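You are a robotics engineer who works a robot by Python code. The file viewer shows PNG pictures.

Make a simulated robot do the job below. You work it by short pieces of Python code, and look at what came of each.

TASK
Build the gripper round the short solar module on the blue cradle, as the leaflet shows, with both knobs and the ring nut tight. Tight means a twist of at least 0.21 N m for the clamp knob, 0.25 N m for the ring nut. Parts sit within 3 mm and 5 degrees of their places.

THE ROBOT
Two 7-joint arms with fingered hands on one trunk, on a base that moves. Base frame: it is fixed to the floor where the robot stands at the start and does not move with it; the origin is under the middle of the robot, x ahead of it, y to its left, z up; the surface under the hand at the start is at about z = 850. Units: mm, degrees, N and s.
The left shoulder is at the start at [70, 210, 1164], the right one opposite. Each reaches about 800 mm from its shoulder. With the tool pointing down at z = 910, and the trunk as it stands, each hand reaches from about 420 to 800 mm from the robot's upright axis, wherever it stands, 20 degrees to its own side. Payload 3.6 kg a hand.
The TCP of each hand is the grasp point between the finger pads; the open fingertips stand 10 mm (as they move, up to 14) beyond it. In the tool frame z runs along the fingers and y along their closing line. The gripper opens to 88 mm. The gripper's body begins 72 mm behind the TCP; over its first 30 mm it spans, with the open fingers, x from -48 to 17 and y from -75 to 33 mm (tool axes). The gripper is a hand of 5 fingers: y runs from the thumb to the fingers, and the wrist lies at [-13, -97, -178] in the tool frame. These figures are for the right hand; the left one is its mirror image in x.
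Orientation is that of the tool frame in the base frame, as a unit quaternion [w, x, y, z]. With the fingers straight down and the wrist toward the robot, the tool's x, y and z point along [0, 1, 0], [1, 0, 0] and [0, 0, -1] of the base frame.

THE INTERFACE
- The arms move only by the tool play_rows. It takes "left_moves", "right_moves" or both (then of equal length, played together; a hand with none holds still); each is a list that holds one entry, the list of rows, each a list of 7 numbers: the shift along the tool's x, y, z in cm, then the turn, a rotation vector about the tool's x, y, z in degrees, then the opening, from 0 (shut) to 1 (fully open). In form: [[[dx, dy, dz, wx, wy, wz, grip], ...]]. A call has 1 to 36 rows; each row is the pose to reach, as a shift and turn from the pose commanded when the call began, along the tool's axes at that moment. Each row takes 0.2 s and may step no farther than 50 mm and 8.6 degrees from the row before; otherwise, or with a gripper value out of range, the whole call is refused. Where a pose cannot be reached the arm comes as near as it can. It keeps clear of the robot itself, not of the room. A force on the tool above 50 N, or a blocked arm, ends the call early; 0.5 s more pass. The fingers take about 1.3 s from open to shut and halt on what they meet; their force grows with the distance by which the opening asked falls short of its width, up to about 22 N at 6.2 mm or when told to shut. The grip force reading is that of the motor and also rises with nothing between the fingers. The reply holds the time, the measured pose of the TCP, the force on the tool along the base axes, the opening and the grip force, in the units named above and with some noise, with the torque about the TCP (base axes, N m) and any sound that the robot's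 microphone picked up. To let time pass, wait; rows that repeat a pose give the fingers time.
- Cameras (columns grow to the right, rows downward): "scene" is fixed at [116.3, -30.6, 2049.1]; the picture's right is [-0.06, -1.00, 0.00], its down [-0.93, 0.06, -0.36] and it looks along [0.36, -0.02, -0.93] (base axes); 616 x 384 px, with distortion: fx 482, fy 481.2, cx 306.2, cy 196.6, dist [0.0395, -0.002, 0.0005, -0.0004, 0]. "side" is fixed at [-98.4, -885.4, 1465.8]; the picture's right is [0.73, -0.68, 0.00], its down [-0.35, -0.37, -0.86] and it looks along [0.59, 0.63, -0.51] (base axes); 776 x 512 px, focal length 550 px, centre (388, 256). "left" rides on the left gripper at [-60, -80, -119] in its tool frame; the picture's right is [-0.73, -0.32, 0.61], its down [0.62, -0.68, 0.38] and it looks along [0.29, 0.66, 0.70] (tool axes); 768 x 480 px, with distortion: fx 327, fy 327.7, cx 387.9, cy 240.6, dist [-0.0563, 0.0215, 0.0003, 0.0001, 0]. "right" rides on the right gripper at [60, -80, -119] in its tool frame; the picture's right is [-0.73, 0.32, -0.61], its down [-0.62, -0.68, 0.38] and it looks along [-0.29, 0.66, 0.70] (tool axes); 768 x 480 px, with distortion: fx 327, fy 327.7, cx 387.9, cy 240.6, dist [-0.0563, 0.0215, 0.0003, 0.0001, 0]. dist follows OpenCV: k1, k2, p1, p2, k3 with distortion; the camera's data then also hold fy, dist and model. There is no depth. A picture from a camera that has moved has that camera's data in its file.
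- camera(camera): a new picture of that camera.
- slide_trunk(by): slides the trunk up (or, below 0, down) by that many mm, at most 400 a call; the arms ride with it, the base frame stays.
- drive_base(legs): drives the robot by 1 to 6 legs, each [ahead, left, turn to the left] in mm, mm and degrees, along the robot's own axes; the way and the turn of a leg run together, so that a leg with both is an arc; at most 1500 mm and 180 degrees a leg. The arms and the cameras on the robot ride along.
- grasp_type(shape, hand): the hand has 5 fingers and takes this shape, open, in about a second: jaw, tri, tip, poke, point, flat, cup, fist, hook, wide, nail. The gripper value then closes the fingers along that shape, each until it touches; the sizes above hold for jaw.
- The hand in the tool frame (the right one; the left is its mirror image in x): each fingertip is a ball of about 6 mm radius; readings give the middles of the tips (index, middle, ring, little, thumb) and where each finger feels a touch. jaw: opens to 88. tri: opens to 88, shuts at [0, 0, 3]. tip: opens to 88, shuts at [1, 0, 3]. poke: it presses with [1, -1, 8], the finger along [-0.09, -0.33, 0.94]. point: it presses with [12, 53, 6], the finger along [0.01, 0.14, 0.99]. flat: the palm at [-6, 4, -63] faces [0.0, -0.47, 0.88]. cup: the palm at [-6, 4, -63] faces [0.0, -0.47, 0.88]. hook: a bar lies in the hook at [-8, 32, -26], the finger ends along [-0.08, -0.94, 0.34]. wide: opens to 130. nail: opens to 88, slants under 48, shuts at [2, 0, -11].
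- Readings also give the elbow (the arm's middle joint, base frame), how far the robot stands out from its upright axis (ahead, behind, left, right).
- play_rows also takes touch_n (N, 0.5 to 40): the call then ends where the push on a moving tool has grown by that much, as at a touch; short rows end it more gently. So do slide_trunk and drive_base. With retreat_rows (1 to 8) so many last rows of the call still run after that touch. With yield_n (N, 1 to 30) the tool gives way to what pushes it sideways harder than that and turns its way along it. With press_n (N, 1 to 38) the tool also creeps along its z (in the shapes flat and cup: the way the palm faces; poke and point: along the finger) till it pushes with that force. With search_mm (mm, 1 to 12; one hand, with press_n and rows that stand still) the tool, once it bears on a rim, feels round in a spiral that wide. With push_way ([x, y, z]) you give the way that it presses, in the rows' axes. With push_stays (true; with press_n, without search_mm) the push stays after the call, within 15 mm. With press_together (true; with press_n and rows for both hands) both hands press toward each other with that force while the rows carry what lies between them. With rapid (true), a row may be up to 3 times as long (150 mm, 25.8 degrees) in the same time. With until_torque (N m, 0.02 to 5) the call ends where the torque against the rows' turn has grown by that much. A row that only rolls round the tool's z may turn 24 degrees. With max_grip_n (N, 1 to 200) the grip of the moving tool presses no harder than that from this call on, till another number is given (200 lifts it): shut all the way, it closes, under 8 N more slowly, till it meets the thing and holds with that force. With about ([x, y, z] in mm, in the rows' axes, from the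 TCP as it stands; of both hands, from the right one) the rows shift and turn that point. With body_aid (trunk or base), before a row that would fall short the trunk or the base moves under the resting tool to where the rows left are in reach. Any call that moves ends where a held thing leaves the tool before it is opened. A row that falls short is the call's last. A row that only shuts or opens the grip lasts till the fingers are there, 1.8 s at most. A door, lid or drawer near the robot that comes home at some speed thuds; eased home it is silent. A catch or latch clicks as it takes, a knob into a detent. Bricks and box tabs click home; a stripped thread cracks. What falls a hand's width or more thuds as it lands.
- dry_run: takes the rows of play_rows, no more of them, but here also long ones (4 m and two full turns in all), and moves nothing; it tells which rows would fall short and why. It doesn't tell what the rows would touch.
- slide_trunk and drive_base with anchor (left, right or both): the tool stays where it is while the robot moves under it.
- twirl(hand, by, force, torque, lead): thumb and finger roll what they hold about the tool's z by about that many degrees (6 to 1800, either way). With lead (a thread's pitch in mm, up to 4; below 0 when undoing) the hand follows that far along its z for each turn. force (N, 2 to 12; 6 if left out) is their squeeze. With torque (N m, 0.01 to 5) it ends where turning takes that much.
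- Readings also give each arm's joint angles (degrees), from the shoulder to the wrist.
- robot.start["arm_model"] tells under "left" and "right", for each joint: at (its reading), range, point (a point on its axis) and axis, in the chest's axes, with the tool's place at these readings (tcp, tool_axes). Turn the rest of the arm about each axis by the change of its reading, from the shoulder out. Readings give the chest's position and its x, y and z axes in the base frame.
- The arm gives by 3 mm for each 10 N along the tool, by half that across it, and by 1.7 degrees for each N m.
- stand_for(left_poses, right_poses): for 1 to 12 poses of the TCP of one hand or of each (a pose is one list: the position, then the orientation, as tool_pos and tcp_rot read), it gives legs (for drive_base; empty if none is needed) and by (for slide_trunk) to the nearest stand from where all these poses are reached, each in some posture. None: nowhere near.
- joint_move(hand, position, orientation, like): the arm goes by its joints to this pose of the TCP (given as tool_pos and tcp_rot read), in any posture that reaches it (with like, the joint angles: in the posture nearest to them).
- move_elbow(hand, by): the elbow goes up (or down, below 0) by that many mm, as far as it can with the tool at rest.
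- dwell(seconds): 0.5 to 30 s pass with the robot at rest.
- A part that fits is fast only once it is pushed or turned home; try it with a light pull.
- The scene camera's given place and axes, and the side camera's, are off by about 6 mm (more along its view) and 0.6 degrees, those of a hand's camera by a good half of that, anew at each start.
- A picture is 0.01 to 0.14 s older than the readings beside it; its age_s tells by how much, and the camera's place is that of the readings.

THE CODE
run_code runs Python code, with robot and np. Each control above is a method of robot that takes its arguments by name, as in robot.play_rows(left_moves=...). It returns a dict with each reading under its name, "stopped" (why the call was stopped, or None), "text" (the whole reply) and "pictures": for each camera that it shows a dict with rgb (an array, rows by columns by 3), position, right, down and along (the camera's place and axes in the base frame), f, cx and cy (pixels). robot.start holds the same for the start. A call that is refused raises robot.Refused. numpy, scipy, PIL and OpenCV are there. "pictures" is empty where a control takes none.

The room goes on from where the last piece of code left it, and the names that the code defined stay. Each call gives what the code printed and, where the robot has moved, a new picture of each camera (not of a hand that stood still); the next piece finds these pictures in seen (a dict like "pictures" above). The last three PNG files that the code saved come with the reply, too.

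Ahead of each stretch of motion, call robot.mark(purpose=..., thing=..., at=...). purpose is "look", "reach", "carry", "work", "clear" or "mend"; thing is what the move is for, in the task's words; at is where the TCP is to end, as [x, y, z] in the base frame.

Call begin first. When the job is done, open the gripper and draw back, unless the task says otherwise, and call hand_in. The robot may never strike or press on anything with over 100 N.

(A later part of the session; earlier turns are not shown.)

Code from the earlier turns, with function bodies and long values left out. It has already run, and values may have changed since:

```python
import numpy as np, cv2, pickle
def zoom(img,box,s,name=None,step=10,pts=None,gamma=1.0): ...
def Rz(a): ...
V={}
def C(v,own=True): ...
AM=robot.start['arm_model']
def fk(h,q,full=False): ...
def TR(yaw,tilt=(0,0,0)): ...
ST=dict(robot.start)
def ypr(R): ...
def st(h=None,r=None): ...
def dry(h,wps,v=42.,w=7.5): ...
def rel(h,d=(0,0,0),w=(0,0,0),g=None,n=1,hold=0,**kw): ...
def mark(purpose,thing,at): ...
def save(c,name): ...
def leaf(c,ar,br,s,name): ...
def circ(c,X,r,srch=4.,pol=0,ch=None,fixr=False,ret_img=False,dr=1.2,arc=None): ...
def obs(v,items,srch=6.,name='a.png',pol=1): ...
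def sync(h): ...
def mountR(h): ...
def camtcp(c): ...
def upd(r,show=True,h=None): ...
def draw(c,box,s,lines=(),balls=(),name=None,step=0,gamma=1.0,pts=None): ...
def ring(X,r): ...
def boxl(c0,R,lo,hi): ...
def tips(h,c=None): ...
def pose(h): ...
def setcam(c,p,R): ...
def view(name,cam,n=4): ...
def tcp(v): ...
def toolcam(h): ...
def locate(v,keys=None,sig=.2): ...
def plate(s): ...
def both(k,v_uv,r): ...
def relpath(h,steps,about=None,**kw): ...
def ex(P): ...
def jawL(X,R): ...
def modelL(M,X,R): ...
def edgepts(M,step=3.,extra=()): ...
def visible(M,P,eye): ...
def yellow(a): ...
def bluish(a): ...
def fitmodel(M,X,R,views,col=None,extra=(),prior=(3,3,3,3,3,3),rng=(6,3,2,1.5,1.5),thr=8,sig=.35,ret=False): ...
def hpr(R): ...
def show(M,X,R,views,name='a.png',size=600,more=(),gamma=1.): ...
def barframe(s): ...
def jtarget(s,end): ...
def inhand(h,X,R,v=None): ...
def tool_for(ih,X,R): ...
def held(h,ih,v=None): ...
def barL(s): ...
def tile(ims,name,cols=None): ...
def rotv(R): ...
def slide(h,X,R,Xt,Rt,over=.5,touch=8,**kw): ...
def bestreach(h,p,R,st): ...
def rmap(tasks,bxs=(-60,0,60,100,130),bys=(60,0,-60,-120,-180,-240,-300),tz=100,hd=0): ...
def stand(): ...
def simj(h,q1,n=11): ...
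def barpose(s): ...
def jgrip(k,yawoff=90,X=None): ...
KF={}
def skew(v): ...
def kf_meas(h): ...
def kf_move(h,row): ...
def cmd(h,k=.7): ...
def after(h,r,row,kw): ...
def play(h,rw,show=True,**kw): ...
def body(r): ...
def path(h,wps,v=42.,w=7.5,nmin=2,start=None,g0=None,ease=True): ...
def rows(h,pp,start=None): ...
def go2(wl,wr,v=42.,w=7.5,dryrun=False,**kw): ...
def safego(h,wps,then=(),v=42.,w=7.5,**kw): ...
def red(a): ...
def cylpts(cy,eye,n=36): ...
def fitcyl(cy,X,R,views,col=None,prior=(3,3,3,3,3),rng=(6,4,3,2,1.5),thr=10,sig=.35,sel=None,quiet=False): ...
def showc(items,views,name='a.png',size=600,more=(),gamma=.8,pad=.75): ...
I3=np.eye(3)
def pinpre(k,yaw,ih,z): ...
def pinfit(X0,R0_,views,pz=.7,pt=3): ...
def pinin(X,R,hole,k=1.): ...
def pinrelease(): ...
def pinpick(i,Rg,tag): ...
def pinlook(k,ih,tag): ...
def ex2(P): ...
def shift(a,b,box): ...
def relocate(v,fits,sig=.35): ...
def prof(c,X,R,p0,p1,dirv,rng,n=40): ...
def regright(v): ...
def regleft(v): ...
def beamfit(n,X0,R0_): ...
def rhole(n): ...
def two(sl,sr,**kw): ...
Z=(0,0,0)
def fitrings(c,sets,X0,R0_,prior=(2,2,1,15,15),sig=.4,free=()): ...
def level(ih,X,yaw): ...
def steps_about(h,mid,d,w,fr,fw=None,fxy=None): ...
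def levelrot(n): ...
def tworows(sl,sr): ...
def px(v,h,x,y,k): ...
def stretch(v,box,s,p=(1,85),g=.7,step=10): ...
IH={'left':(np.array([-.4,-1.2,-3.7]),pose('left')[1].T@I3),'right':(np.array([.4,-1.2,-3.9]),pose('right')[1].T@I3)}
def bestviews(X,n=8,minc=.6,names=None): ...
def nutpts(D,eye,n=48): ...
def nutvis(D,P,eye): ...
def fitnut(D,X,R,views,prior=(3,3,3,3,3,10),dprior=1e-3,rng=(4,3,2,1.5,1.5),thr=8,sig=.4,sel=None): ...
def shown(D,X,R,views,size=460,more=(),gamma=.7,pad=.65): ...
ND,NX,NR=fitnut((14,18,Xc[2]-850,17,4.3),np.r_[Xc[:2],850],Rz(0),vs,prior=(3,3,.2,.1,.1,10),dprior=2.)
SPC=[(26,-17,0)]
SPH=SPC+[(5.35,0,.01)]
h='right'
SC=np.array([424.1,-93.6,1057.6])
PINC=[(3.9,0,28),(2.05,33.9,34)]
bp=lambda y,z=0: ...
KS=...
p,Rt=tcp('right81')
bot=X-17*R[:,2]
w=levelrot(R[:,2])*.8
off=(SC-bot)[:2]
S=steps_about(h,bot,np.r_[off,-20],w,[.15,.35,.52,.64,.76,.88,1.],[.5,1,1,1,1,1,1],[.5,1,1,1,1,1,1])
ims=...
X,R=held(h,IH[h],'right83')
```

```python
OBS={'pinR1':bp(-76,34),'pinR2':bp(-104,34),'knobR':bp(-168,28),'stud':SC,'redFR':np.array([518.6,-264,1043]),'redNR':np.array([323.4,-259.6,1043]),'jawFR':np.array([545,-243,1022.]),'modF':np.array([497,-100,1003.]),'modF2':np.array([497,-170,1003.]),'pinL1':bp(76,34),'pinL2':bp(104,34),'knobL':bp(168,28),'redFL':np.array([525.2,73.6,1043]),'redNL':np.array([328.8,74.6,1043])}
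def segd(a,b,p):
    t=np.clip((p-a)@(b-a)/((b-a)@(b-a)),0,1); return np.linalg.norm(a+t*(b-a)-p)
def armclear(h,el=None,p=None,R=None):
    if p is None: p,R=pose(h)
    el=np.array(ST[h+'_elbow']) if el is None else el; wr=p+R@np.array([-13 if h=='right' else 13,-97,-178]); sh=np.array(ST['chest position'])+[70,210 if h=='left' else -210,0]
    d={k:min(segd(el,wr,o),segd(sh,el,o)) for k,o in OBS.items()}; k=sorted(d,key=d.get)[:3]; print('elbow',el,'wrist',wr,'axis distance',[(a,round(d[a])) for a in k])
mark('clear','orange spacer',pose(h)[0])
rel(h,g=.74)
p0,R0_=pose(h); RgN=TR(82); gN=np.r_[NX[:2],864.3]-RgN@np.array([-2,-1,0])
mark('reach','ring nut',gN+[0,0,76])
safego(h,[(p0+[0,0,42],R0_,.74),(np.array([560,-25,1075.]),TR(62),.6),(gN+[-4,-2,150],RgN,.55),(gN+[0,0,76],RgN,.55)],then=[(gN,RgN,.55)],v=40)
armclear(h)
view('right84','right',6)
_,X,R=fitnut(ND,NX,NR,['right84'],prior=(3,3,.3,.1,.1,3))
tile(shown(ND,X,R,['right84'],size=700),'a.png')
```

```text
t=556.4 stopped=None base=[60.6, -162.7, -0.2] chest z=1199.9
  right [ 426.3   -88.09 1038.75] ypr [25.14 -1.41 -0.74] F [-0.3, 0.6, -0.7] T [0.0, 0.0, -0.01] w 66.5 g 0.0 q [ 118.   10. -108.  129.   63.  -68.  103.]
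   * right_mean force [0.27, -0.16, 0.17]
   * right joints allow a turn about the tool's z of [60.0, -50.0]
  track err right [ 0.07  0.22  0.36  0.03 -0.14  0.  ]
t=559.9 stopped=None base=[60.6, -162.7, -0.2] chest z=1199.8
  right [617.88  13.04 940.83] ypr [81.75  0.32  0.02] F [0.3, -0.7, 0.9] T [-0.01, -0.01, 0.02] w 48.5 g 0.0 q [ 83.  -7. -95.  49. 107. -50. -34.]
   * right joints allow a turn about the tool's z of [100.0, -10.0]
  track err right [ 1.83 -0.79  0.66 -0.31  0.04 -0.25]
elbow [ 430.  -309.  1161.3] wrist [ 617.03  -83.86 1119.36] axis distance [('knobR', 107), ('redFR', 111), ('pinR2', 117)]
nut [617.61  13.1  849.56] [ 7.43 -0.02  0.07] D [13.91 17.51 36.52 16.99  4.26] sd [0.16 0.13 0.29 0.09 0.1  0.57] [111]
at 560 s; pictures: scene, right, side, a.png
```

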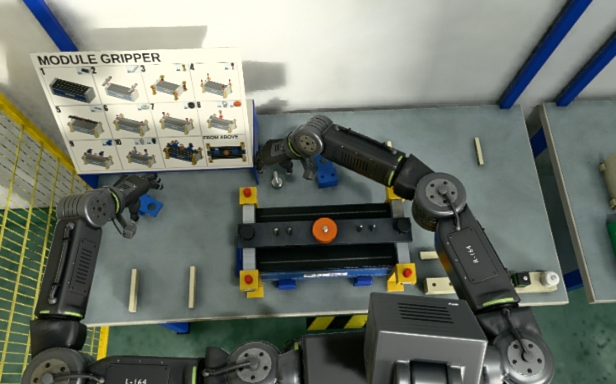

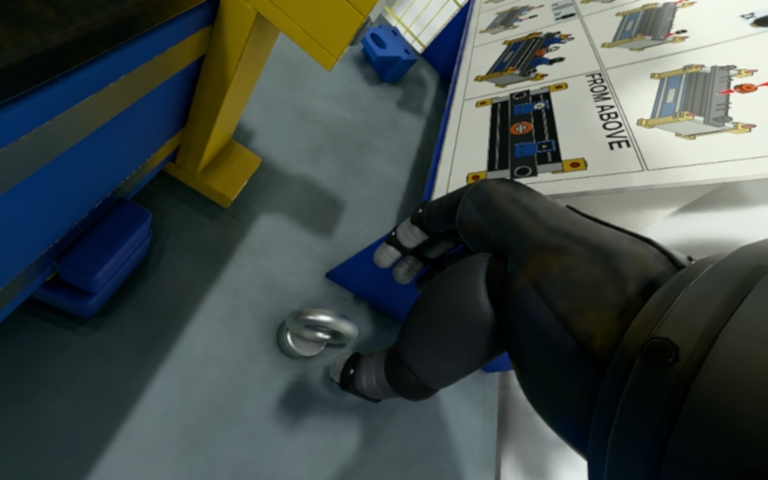

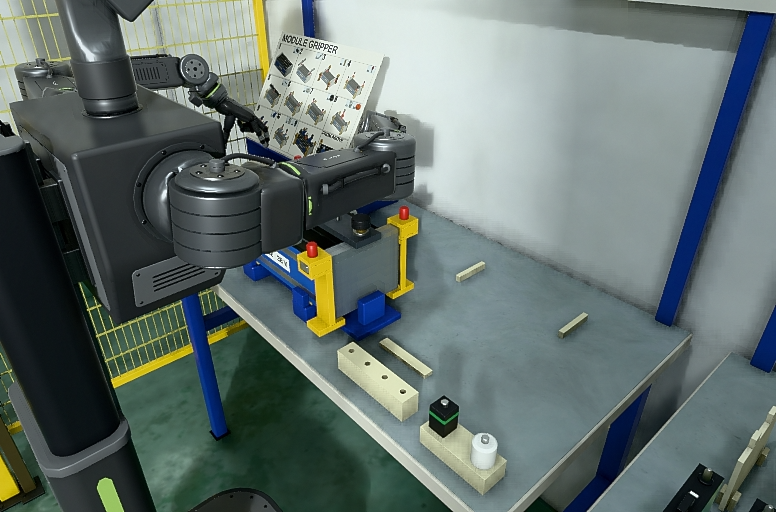

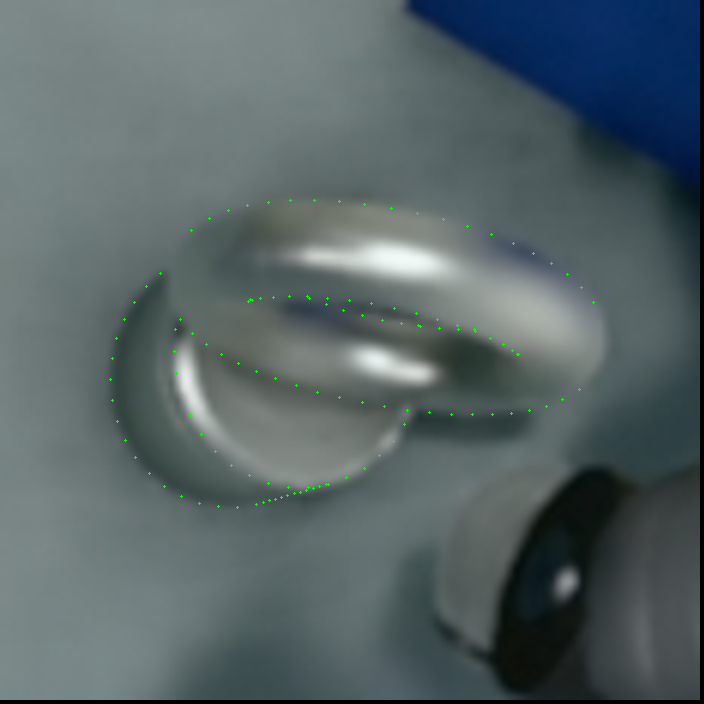

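```python
def chest():
    return np.array(ST['chest position'],float),np.array(ST['chest axes'],float).T
def swivel(h,p,R,dz=0,n=40):
    cp,cR=chest(); cp=cp+[0,0,dz]; pos=cR.T@(p-cp); Rc=cR.T@R; q=np.array(ST[h+'_joint angles'],float); rg=np.array(AM[h]['range'])
    def solve(q):
        for k in range(30):
            T,TR_,pts,axs=fk(h,q,True); e=np.r_[(pos-T)/200,cv2.Rodrigues(Rc@TR_.T)[0].ravel()]; J=np.r_[np.cross(axs,T-pts).T/200,axs.T]
            q=q+np.degrees(J.T@np.linalg.solve(J@J.T+1e-5*np.eye(6),e))*.7
        return q,J,pts
    q0,J,pts=solve(q); out=[]
    for sg in(1,-1):
        q=q0.copy(); prev=None
        for i in range(n):
            q,J,pts=solve(q); nv=np.linalg.svd(J)[2][-1]
            if prev is None: nv=nv*sg*np.sign(nv[2])
            elif nv@prev<0: nv=-nv
            prev=nv; out.append((sg*i,q.copy(),cp+cR@pts[3],float(np.min(np.minimum(q-rg[:,0],rg[:,1]-q))))); 
            if out[-1][3]<-3: break
            q=q+nv*6
    return sorted(out,key=lambda a:a[0])
for yaw in(82,74):
  for i,q,el,m in swivel(h,gN,TR(yaw))[::2]:
    print(yaw,i,np.round(q),round(m),end=' '); armclear(h,el,gN,TR(yaw))
```

```text
82 -14 [  88.  -19. -141.   37.  171.  -36.  -64.] -7 elbow [ 413.39 -254.63 1167.74] wrist [ 615.47  -83.99 1042.3 ] axis distance [('pinR2', 86), ('pinR1', 91), ('modF2', 99)]
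82 -12 [  87.  -17. -135.   37.  162.  -36.  -60.] 2 elbow [ 414.97 -260.31 1162.28] wrist [ 615.47  -83.99 1042.3 ] axis distance [('pinR2', 84), ('pinR1', 91), ('knobR', 96)]
82 -10 [  85.  -16. -129.   37.  152.  -37.  -57.] 7 elbow [ 416.04 -265.56 1156.08] wrist [ 615.47  -83.99 1042.3 ] axis distance [('pinR2', 82), ('pinR1', 90), ('knobR', 90)]
82 -8 [  83.  -15. -122.   37.  143.  -39.  -53.] 8 elbow [ 416.58 -270.31 1149.14] wrist [ 615.47  -83.99 1042.3 ] axis distance [('pinR2', 79), ('knobR', 84), ('pinR1', 89)]
82 -6 [  81.  -13. -116.   37.  134.  -40.  -51.] 10 elbow [ 416.51 -274.43 1141.48] wrist [ 615.47  -83.99 1042.3 ] axis distance [('pinR2', 76), ('knobR', 77), ('pinR1', 87)]
82 -4 [  79.  -13. -109.   37.  125.  -42.  -48.] 10 elbow [ 415.78 -277.8  1133.15] wrist [ 615.47  -83.99 1042.3 ] axis distance [('knobR', 70), ('pinR2', 73), ('pinR1', 85)]
82 -2 [  76.  -12. -102.   37.  116.  -44.  -46.] 11 elbow [ 414.34 -280.26 1124.27] wrist [ 615.47  -83.99 1042.3 ] axis distance [('knobR', 62), ('pinR2', 69), ('modF2', 81)]
82 0 [ 74. -12. -95.  37. 107. -47. -45.] 11 elbow [ 412.13 -281.64 1114.99] wrist [ 615.47  -83.99 1042.3 ] axis distance [('knobR', 53), ('pinR2', 64), ('modF2', 77)]
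82 1 [ 72. -11. -91.  37. 103. -48. -44.] 12 elbow [ 410.73 -281.89 1110.27] wrist [ 615.47  -83.99 1042.3 ] axis distance [('knobR', 49), ('pinR2', 62), ('modF2', 75)]
82 3 [ 70. -12. -83.  37.  94. -51. -44.] 11 elbow [ 407.37 -281.43 1100.83] wrist [ 615.47  -83.99 1042.3 ] axis distance [('knobR', 40), ('pinR2', 57), ('modF2', 70)]
82 5 [ 67. -12. -76.  37.  86. -54. -44.] 11 elbow [ 403.29 -279.62 1091.61] wrist [ 615.47  -83.99 1042.3 ] axis distance [('knobR', 31), ('pinR2', 51), ('modF2', 65)]
82 7 [ 64. -13. -68.  37.  78. -57. -44.] 10 elbow [ 398.57 -276.43 1082.88] wrist [ 615.47  -83.99 1042.3 ] axis distance [('knobR', 24), ('pinR2', 45), ('modF2', 61)]
82 9 [ 62. -14. -60.  37.  70. -59. -45.] 9 elbow [ 393.3  -271.91 1074.93] wrist [ 615.47  -83.99 1042.3 ] axis distance [('knobR', 19), ('pinR2', 39), ('modF2', 56)]
82 11 [ 59. -16. -52.  37.  62. -62. -47.] 7 elbow [ 387.63 -266.14 1068.01] wrist [ 615.47  -83.99 1042.3 ] axis distance [('knobR', 20), ('pinR2', 32), ('modF2', 52)]
82 13 [ 57. -18. -44.  37.  54. -65. -48.] 5 elbow [ 381.71 -259.25 1062.34] wrist [ 615.47  -83.99 1042.3 ] axis distance [('knobR', 25), ('pinR2', 26), ('redNR', 47)]
82 15 [ 55. -20. -36.  37.  47. -67. -50.] 3 elbow [ 375.7  -251.42 1058.09] wrist [ 615.47  -83.99 1042.3 ] axis distance [('pinR2', 19), ('knobR', 34), ('redNR', 40)]
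82 17 [ 54. -22. -28.  37.  39. -69. -53.] 1 elbow [ 369.78 -242.89 1055.4 ] wrist [ 615.47  -83.99 1042.3 ] axis distance [('pinR2', 13), ('pinR1', 34), ('redNR', 35)]
82 19 [ 52. -25. -19.  37.  31. -71. -55.] -2 elbow [ 364.11 -233.88 1054.33] wrist [ 615.47  -83.99 1042.3 ] axis distance [('pinR2', 10), ('pinR1', 28), ('redNR', 33)]
74 -15 [  92.  -18. -144.   45.  171.  -27.  -54.] -7 elbow [ 416.13 -257.7  1185.82] wrist [ 601.86  -82.95 1042.3 ] axis distance [('pinR2', 95), ('pinR1', 97), ('modF', 98)]
74 -13 [  90.  -17. -139.   45.  162.  -27.  -49.] 2 elbow [ 418.28 -264.22 1180.39] wrist [ 601.86  -82.95 1042.3 ] axis distance [('pinR2', 93), ('pinR1', 97), ('modF', 97)]
74 -11 [  89.  -15. -134.   45.  152.  -28.  -45.] 8 elbow [ 420.02 -270.53 1174.12] wrist [ 601.86  -82.95 1042.3 ] axis distance [('pinR2', 91), ('pinR1', 96), ('modF', 97)]
74 -9 [  87.  -14. -128.   45.  143.  -30.  -40.] 9 elbow [ 421.3  -276.59 1166.9 ] wrist [ 601.86  -82.95 1042.3 ] axis distance [('pinR2', 89), ('modF2', 95), ('pinR1', 95)]
74 -7 [  85.  -12. -123.   45.  134.  -31.  -37.] 11 elbow [ 422.01 -282.31 1158.64] wrist [ 601.86  -82.95 1042.3 ] axis distance [('pinR2', 86), ('knobR', 90), ('modF2', 92)]
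74 -5 [  83.  -11. -117.   45.  124.  -33.  -33.] 12 elbow [ 422.04 -287.52 1149.27] wrist [ 601.86  -82.95 1042.3 ] axis distance [('pinR2', 82), ('knobR', 83), ('modF2', 88)]
74 -3 [  80.  -10. -110.   45.  115.  -36.  -31.] 13 elbow [ 421.25 -291.98 1138.81] wrist [ 601.86  -82.95 1042.3 ] axis distance [('knobR', 74), ('pinR2', 79), ('redFR', 83)]
74 -1 [  77.   -9. -103.   45.  107.  -39.  -29.] 14 elbow [ 419.51 -295.41 1127.4 ] wrist [ 601.86  -82.95 1042.3 ] axis distance [('knobR', 65), ('pinR2', 74), ('redFR', 78)]
74 0 [  76.   -9. -100.   45.  102.  -40.  -28.] 14 elbow [ 418.25 -296.64 1121.42] wrist [ 601.86  -82.95 1042.3 ] axis distance [('knobR', 60), ('pinR2', 72), ('redFR', 75)]
74 2 [ 73.  -8. -92.  45.  94. -44. -28.] 15 elbow [ 414.93 -297.98 1109.1 ] wrist [ 601.86  -82.95 1042.3 ] axis distance [('knobR', 49), ('pinR2', 67), ('redFR', 71)]
74 4 [ 69.  -8. -85.  45.  86. -47. -28.] 15 elbow [ 410.54 -297.66 1096.62] wrist [ 601.86  -82.95 1042.3 ] axis distance [('knobR', 38), ('pinR2', 61), ('modF2', 67)]
74 6 [ 66.  -9. -77.  45.  78. -51. -28.] 14 elbow [ 405.14 -295.54 1084.39] wrist [ 601.86  -82.95 1042.3 ] axis distance [('knobR', 26), ('pinR2', 55), ('modF2', 61)]
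74 8 [ 63. -10. -69.  45.  71. -54. -30.] 13 elbow [ 398.84 -291.58 1072.81] wrist [ 601.86  -82.95 1042.3 ] axis distance [('knobR', 14), ('pinR2', 49), ('modF2', 55)]
74 10 [ 60. -11. -61.  45.  63. -57. -31.] 12 elbow [ 391.79 -285.83 1062.26] wrist [ 601.86  -82.95 1042.3 ] axis distance [('knobR', 5), ('pinR2', 43), ('modF2', 50)]
74 12 [ 57. -13. -53.  45.  56. -60. -33.] 10 elbow [ 384.17 -278.4  1053.09] wrist [ 601.86  -82.95 1042.3 ] axis distance [('knobR', 12), ('pinR2', 37), ('modF2', 45)]
74 14 [ 54. -16. -45.  45.  49. -63. -36.] 7 elbow [ 376.21 -269.47 1045.59] wrist [ 601.86  -82.95 1042.3 ] axis distance [('knobR', 24), ('pinR2', 31), ('redNR', 39)]
74 16 [ 52. -18. -37.  45.  41. -66. -39.] 5 elbow [ 368.12 -259.29 1040.  ] wrist [ 601.86  -82.95 1042.3 ] axis distance [('redNR', 26), ('pinR2', 27), ('knobR', 37)]
74 18 [ 49. -21. -29.  45.  34. -68. -42.] 2 elbow [ 360.14 -248.14 1036.49] wrist [ 601.86  -82.95 1042.3 ] axis distance [('redNR', 16), ('pinR2', 25), ('pinR1', 38)]
74 20 [ 48. -24. -21.  45.  27. -70. -45.] -1 elbow [ 352.51 -236.37 1035.15] wrist [ 601.86  -82.95 1042.3 ] axis distance [('redNR', 14), ('pinR2', 25), ('pinR1', 32)]
74 22 [ 47. -27. -13.  45.  19. -71. -49.] -4 elbow [ 345.45 -224.33 1035.98] wrist [ 601.86  -82.95 1042.3 ] axis distance [('redNR', 22), ('pinR1', 26), ('pinR2', 27)]
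at 560 s; pictures: none, as the robot has not moved
```

```python
RgN=TR(79); gN=np.r_[X[:2],865.]-RgN@np.array([-2,-1,0]); NX=X; NR=R
mark('reach','ring nut',gN)
r=robot.move_elbow(hand='right',by=62); upd(r,h='right'); KF.pop('right',None); armclear(h)
safego(h,[(gN+[0,0,36],RgN,.5)],then=[(gN,RgN,.5)],v=16,touch_n=6); armclear(h)
view('right85','right',6); view('side85','side',4)
_,X,R=fitnut(ND,NX,NR,['right85'],prior=(3,3,.3,.1,.1,3)); p,Rt=tcp('right85'); print(Rt.T@(X-p))
tile(shown(ND,X,R,['right85'],size=700)+[zoom(V['side85'],(290,140,430,260),5.8,step=0)],'a.png')
```

```text
t=561.3 stopped=None base=[60.6, -162.7, -0.2] chest z=1199.5
  right [617.37  11.09 941.87] ypr [81.64  0.28 -0.  ] F [-0.5, -0.1, 0.0] T [0.02, -0.02, -0.02] w 48.5 g 0.0 q [  97.  -12. -128.   49.  152.  -38.  -49.]
elbow [ 423.  -287.6 1223.7] wrist [ 616.25  -85.92 1120.33] axis distance [('pinR2', 144), ('pinR1', 148), ('redFR', 150)]
t=563.5 stopped=stopped in row 5 (right hand): the force on the tool changed by as much as was asked; the commanded pose now lies on the row's line, as far along as the tool got base=[60.6, -162.7, -0.2] chest z=1199.0
  right [614.92  12.89 909.45] ypr [79.68 -0.48  0.02] F [-0.3, -4.3, -1.3] T [0.09, -0.01, -0.08] w 43.7 g 0.0 q [  93.  -12. -126.   49.  146.  -34.  -45.]
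   * right_touch [None, [-8.3, 52.1, -30.4], None, None, None]
   * right joints allow a turn about the tool's z of [20.0, -20.0]
   * stopped in row 5 (right hand) the force on the tool changed by as much as was asked; the commanded pose now lies on the row's line, as far along as the tool got
elbow [ 427.1 -292.2 1193.1] wrist [ 610.13  -86.34 1086.63] axis distance [('pinR2', 119), ('redFR', 121), ('knobR', 124)]
nut [617.77  13.17 849.7 ] [ 7.35 -0.01  0.09] D [13.91 17.51 36.52 16.99  4.26] sd [0.16 0.14 0.27 0.09 0.1  0.46] [124]
[-2.78  0.28 59.76]
at 564 s; pictures: scene, right, side, a.png
```

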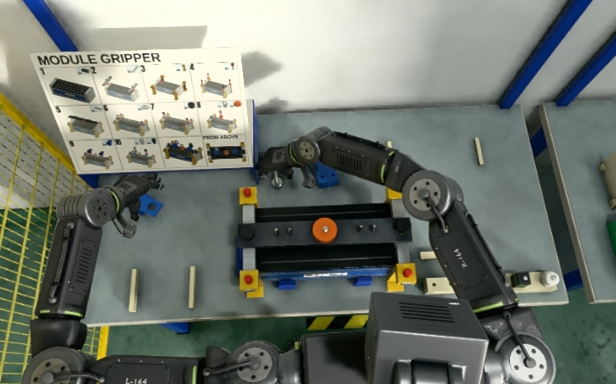

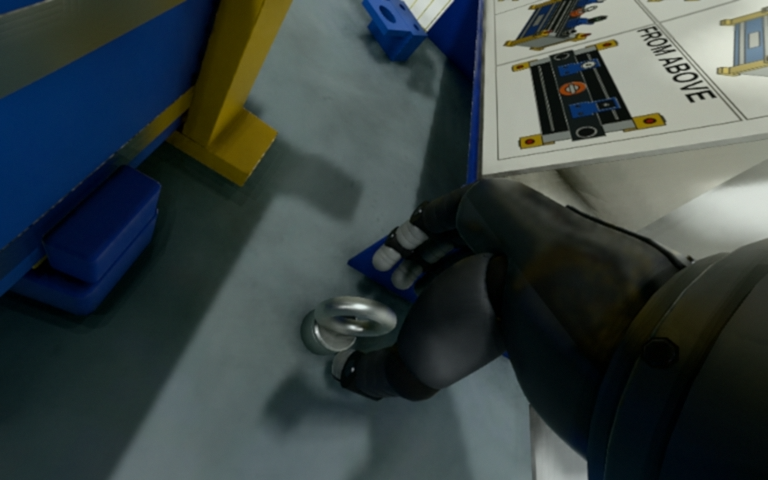

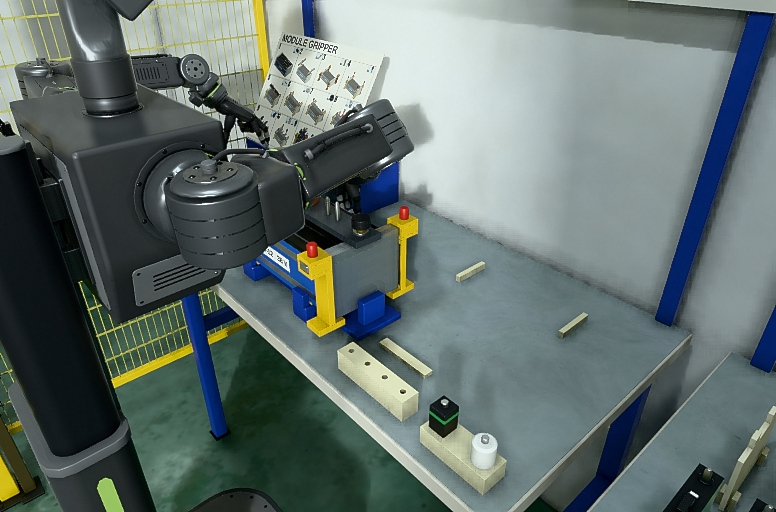

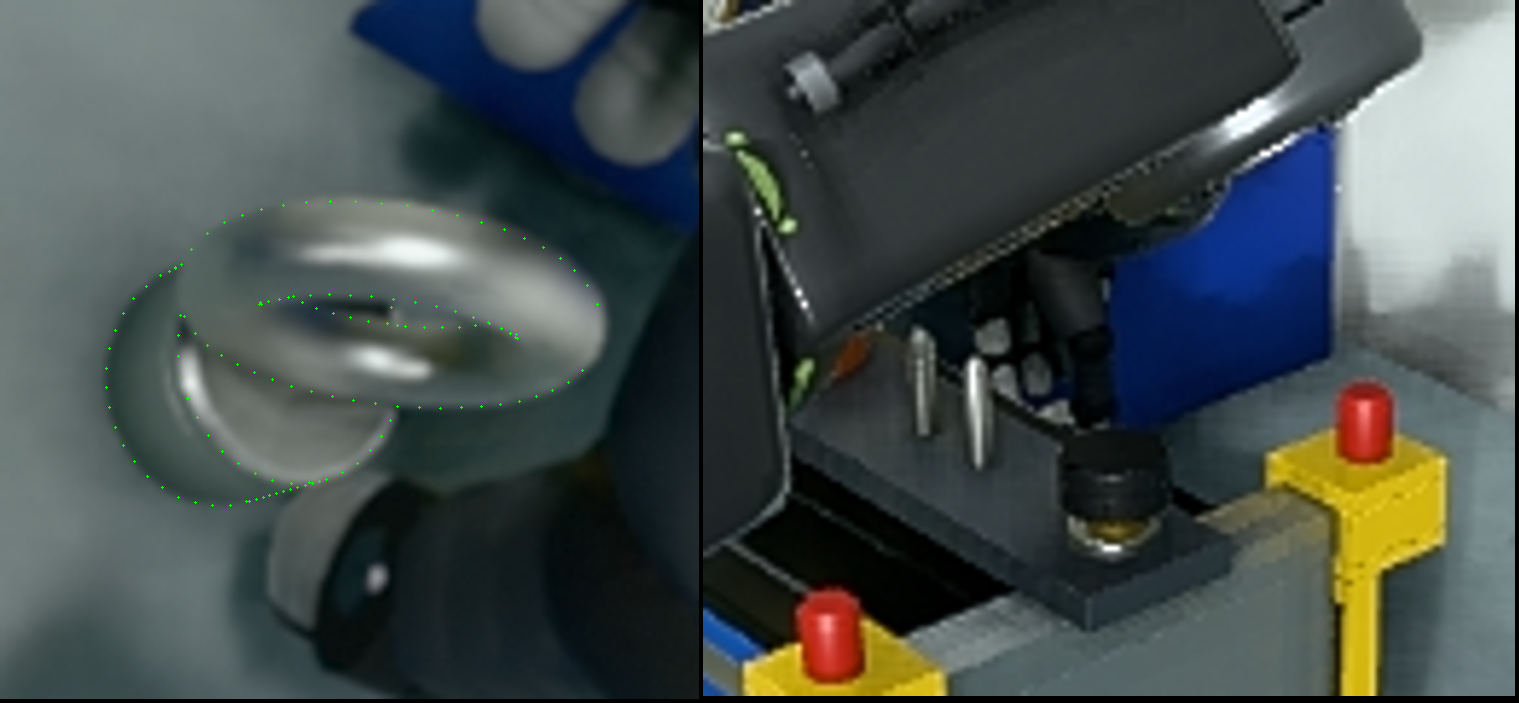

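```python
p,Rt=pose(h); w=rotv(TR(80)@Rt.T)*[1,1,0]
d=Rt@np.array([-.6,-3.8,0]); dz=865.-p[2]
mark('reach','ring nut',p+d+[0,0,dz])
r=relpath(h,[(d*.8+[0,0,-1],w*0,.45)]+[(d+[0,0,dz*f],w*0,.45) for f in(.1,.25,.45,.65,.82,.94,1.)],touch_n=5); armclear(h)
view('right86','right',6); view('side86','side',4)
_,X,R=fitnut(ND,NX,NR,['right86'],prior=(3,3,.5,.1,.1,3),sel=lambda P:P[:,2]<36); p,Rt=tcp('right86'); print(Rt.T@(X-p),ST['right_fingertips'])
tile(shown(ND,X,R,['right86'],size=700)+[zoom(V['side86'],(290,140,430,260),5.8,step=0)],'a.png')
```

```text
t=566.1 stopped=None base=[60.6, -162.7, -0.2] chest z=1198.4
  right [615.19  12.26 864.83] ypr [79.76  0.11  0.04] F [-0.5, 0.3, -0.1] T [0.02, -0.01, -0.07] w 39.3 g 0.1 q [  82.  -11. -115.   43.  129.  -37.  -43.]
   * right joints allow a turn about the tool's z of [20.0, -10.0]
  track err right [ 0.36  2.58 -0.53 -0.58  0.12  0.08]
elbow [ 419.1 -294.3 1144.8] wrist [ 610.92  -85.18 1043.01] axis distance [('knobR', 78), ('pinR2', 83), ('redFR', 84)]
nut [618.04  12.6  849.86] [ 8.12 -0.03  0.07] D [13.91 17.51 36.52 16.99  4.26] sd [0.25 0.2  0.43 0.1  0.1  1.14] [82]
[-2.75  0.86 14.97] [[4.6, 25.5, 2.1], [-9.9, 25.7, 3.9], [-23.5, 25.5, 0.4], [-35.7, 27.9, -10.5], [0.4, -25.7, 1.8]]
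at 566 s; pictures: scene, right, side, a.png
```

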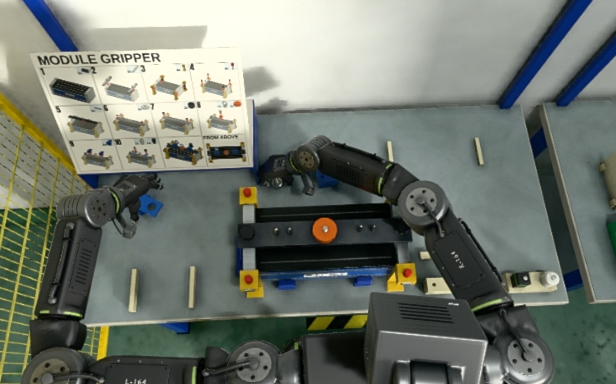

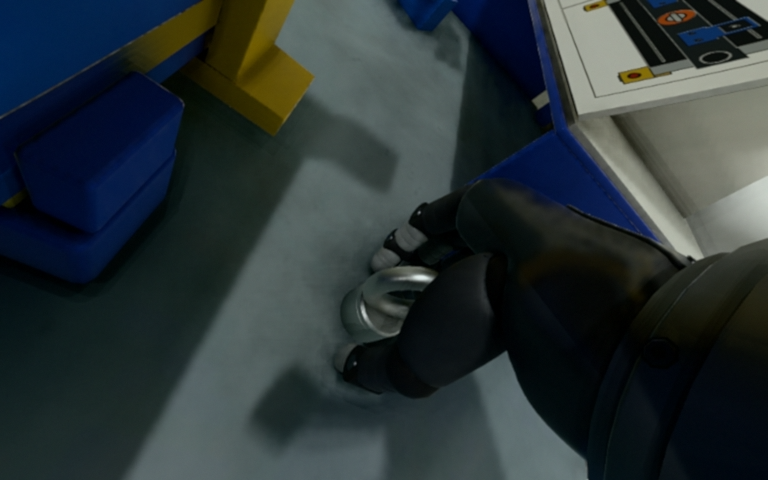

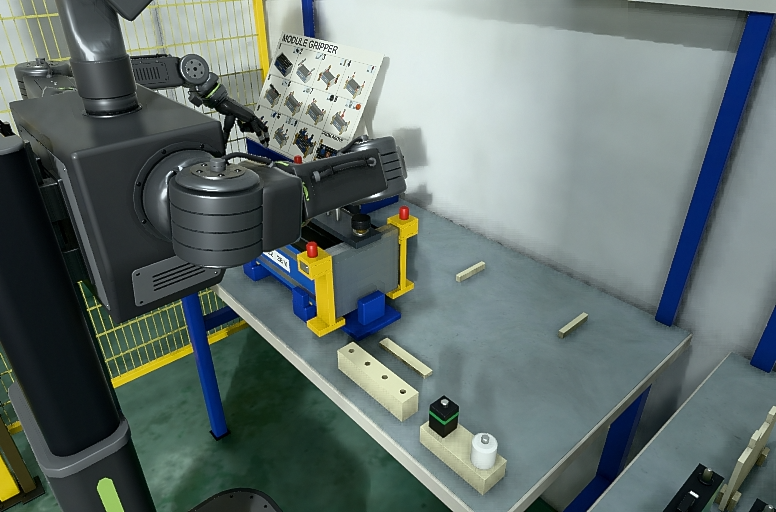

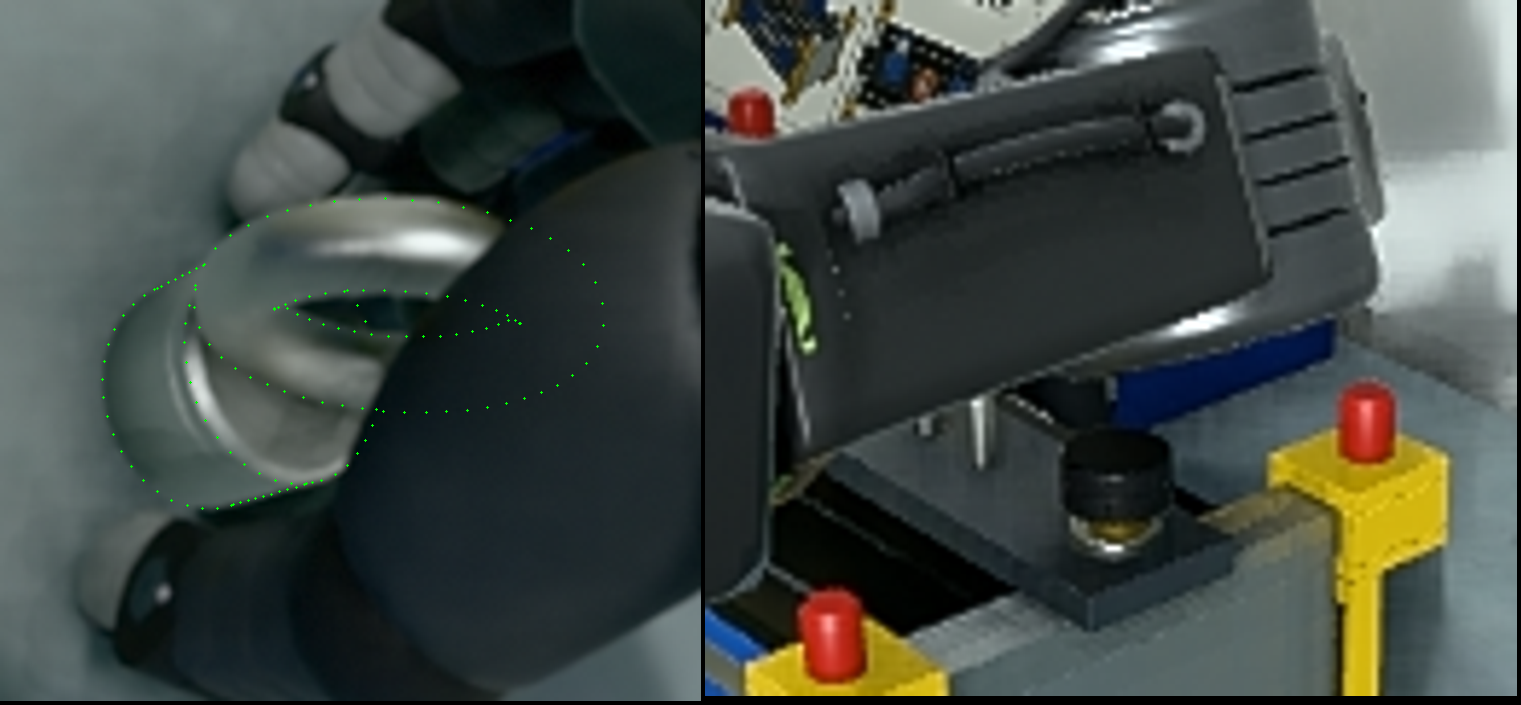

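```python
relpath(h,[(Z,Z,0.),(Z,Z,0.),(Z,Z,0.)],max_grip_n=14); print(ST['right_fingertips'])
view('right87','right',6)
_,X,R=fitnut(ND,X,R,['right87'],prior=(3,3,.5,2,2,8),sel=lambda P:P[:,2]<36,rng=(6,4,3,2,1.5)); p,Rt=tcp('right87'); print(Rt.T@(X-p))
tile(shown(ND,X,R,['right87'],size=700),'a.png')
```

```text
t=568.0 stopped=None base=[60.6, -162.7, -0.2] chest z=1198.4
  right [615.37  12.44 865.04] ypr [79.76  0.03 -0.05] F [-0.1, 0.3, 0.6] T [0.03, 0.0, 0.03] w 19.4 g 9.6 q [  82.  -11. -115.   43.  129.  -37.  -43.]
   * right_mean force [0.08, -0.03, 0.31]
   * right_touch [[4.0, 11.9, 3.4], [-8.3, 12.7, 3.4], None, None, [-0.8, -13.5, 2.3]]
   * right joints allow a turn about the tool's z of [20.0, -10.0]
  track err right [ 0.37  1.53 -0.05 -0.22 -0.04  0.04]
[[6.0, 15.6, 4.2], [-9.2, 15.3, 3.9], [-23.3, 10.0, 0.0], [-36.3, 12.5, -10.4], [0.2, -17.0, 1.5]]
nut [617.93  11.48 849.92] [ 8.95 -0.31 -0.2 ] D [13.91 17.51 36.52 16.99  4.26] sd [0.28 0.37 0.49 0.88 0.48 1.18] [59]
[-2.68 -0.47 15.13]
at 568 s; pictures: scene, right, side, a.png
```

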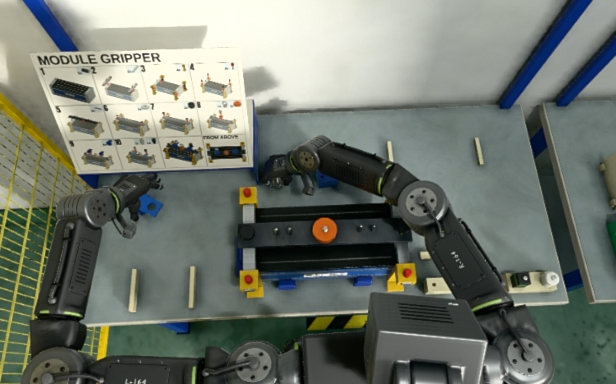

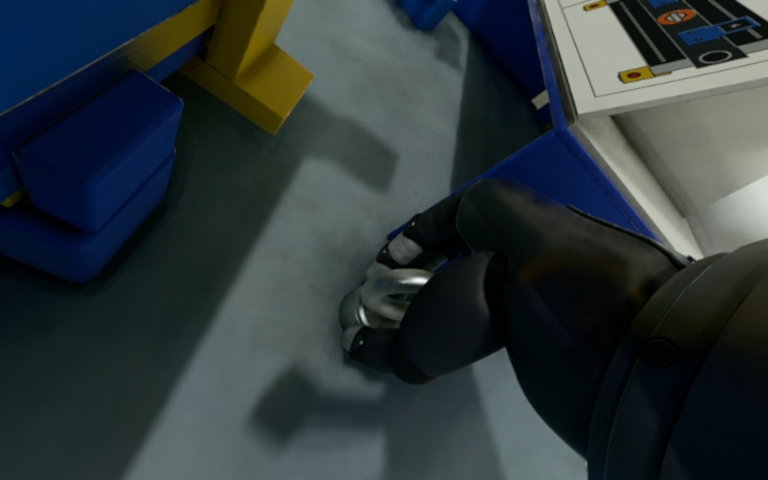

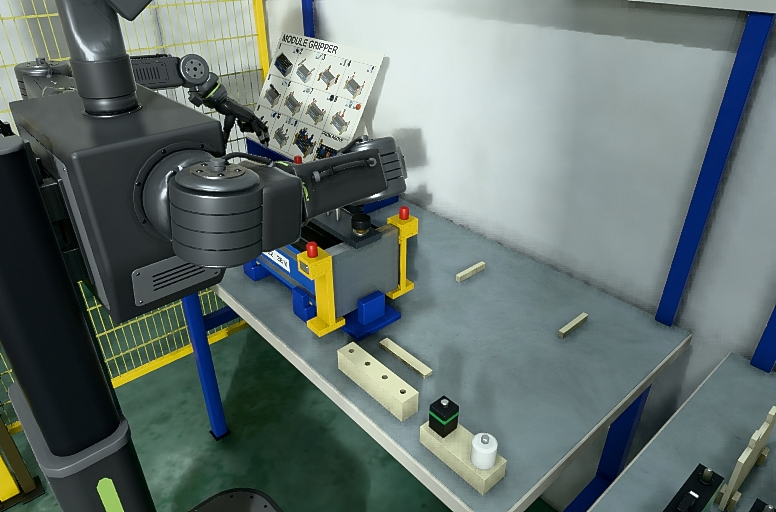

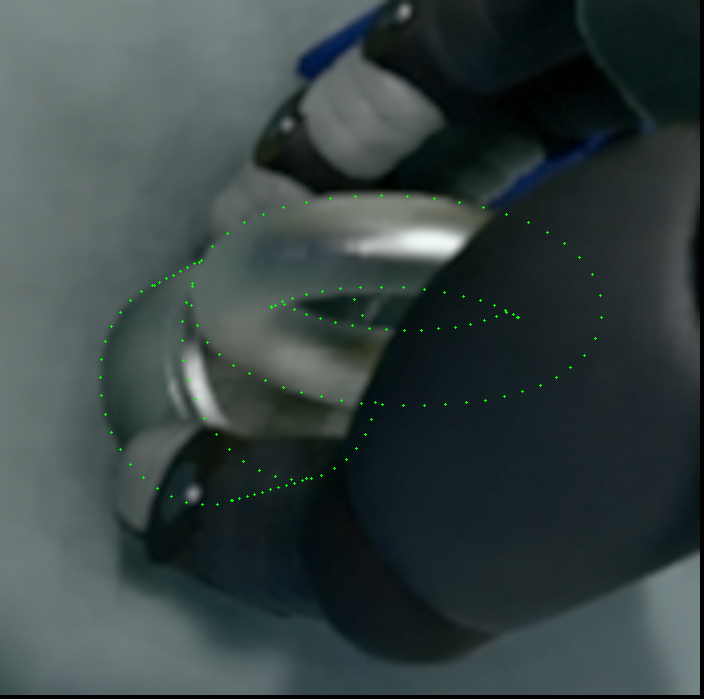

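```python
IH[h]=inhand(h,X,R,'right87'); IH[h]=(IH[h][0],pose(h)[1].T@Rz(8.9))
SC=np.array([424.1,-93.6,1057.2])
p0,R0_=pose(h)
for yaw in(140,130,120):
    p1,R1=level(IH[h],SC+[0,0,14],yaw)
    wps=[(p0+[0,-4,25],R0_),(p0+[-6,-14,130],R0_),(np.array([560,-35,1085.]),TR(95)),(p1+[30,12,8],TR(yaw-6)),(p1,R1)]
    then=[(p1-[0,0,21],R1)]+[(p1-[0,0,21],TR(yaw-a)) for a in(60,120,165)]
    rw=rows(h,path(h,wps+then,70,20)); 
    rw=[[*r_[:3],*(np.array(r_[3:6])),r_[6]] for r_ in rw]
    t=robot.dry_run(right_moves=[rw])['text']; print(yaw,len(rw),t[:400])
```

```text
140 17 every row is in reach
right fingertips at the last pose, as now bent (base frame): [[438.0, -97.0, 1061.0], [432.0, -110.0, 1061.0], [421.0, -120.0, 1065.0], [417.0, -133.0, 1075.0], [406.0, -88.0, 1063.0]]
130 17 every row is in reach
right fingertips at the last pose, as now bent (base frame): [[437.0, -100.0, 1061.0], [429.0, -111.0, 1061.0], [416.0, -119.0, 1065.0], [410.0, -131.0, 1075.0], [407.0, -85.0, 1063.0]]
120 17 every row is in reach
right fingertips at the last pose, as now bent (base frame): [[436.0, -102.0, 1061.0], [426.0, -112.0, 1061.0], [412.0, -118.0, 1065.0], [404.0, -128.0, 1075.0], [409.0, -82.0, 1063.0]]
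at 568 s; pictures: scene, side
```

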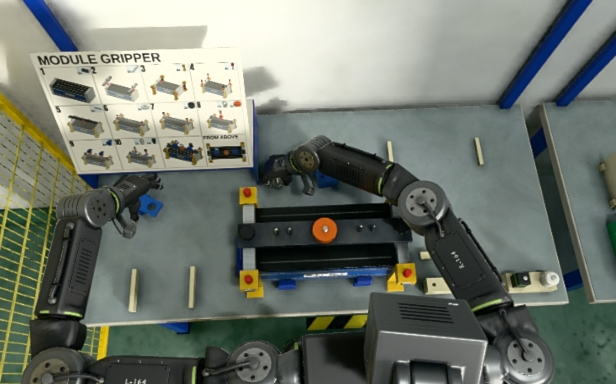

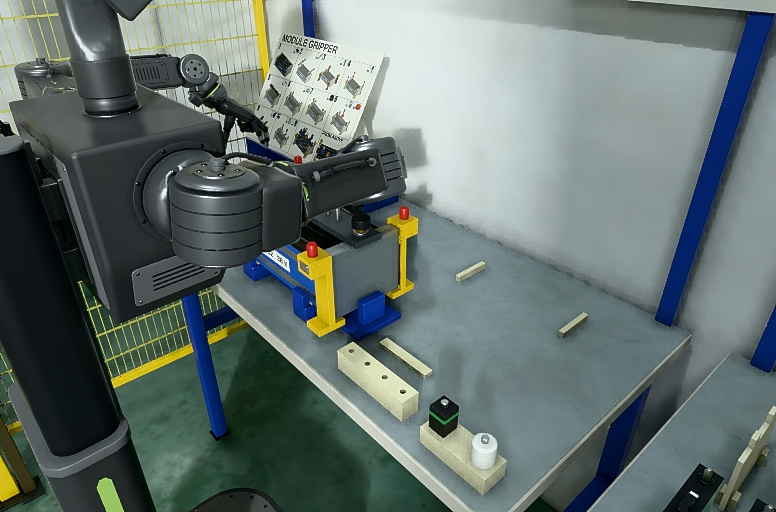

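```python
yaw=130; p1,R1=level(IH[h],SC+[0,0,14],yaw)
wps=[(p0+[0,-4,25],R0_),(p0+[-6,-14,130],R0_),(np.array([560,-35,1088.]),TR(95)),(p1+[30,12,8],TR(yaw-6)),(p1,R1)]
mark('carry','ring nut',p1)
safego(h,wps,v=34,w=6.5); print(ST['right_fingertips'])
view('right88','right',10); view('scene88','scene',8); view('side88','side',6)
X,R=held(h,IH[h],'right88')
_,X,R=fitnut(ND,X,R,['right88'],prior=(.7,.7,1,4,4,5),sel=lambda P:P[:,2]<40,rng=(5,3,2,1.5)); p,Rt=tcp('right88'); print(Rt.T@(X-p),X-SC)
more=[(SPC,SC-[0,0,12.6],I3),([(5,-12.6,0)],SC,I3)]
tile(shown(ND,X,R,['right88','scene88'],size=900,more=more),'a.png')
```

```text
t=571.6 stopped=None base=[60.6, -162.7, -0.2] chest z=1200.3
  right [ 419.77  -94.89 1086.09] ypr [129.72   0.21  -0.39] F [0.0, -0.6, -1.4] T [0.02, 0.0, -0.02] w 18.9 g 13.6 q [ 98.  19. -88. 102. 126. -68. -51.]
   * right_touch [[4.4, 12.5, 2.7], [-8.8, 13.1, 4.1], None, None, [-1.5, -12.9, 2.1]]
   * right joints allow a turn about the tool's z of [180.0, -40.0]
  track err right [-1.9   0.51  0.23  0.04 -0.39 -0.27]
[[4.7, 14.3, 2.9], [-9.2, 15.3, 3.9], [-23.3, 10.0, 0.0], [-36.3, 12.5, -10.4], [0.2, -17.0, 1.5]]
nut [ 422.58  -93.66 1070.92] [60.04 -2.79  0.17] D [13.91 17.51 36.52 16.99  4.26] sd [0.22 0.48 0.77 0.89 0.71 1.39] [54]
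[-2.84 -0.8  15.19] [-1.52 -0.06 13.72]
at 572 s; pictures: scene, right, side, a.png
```

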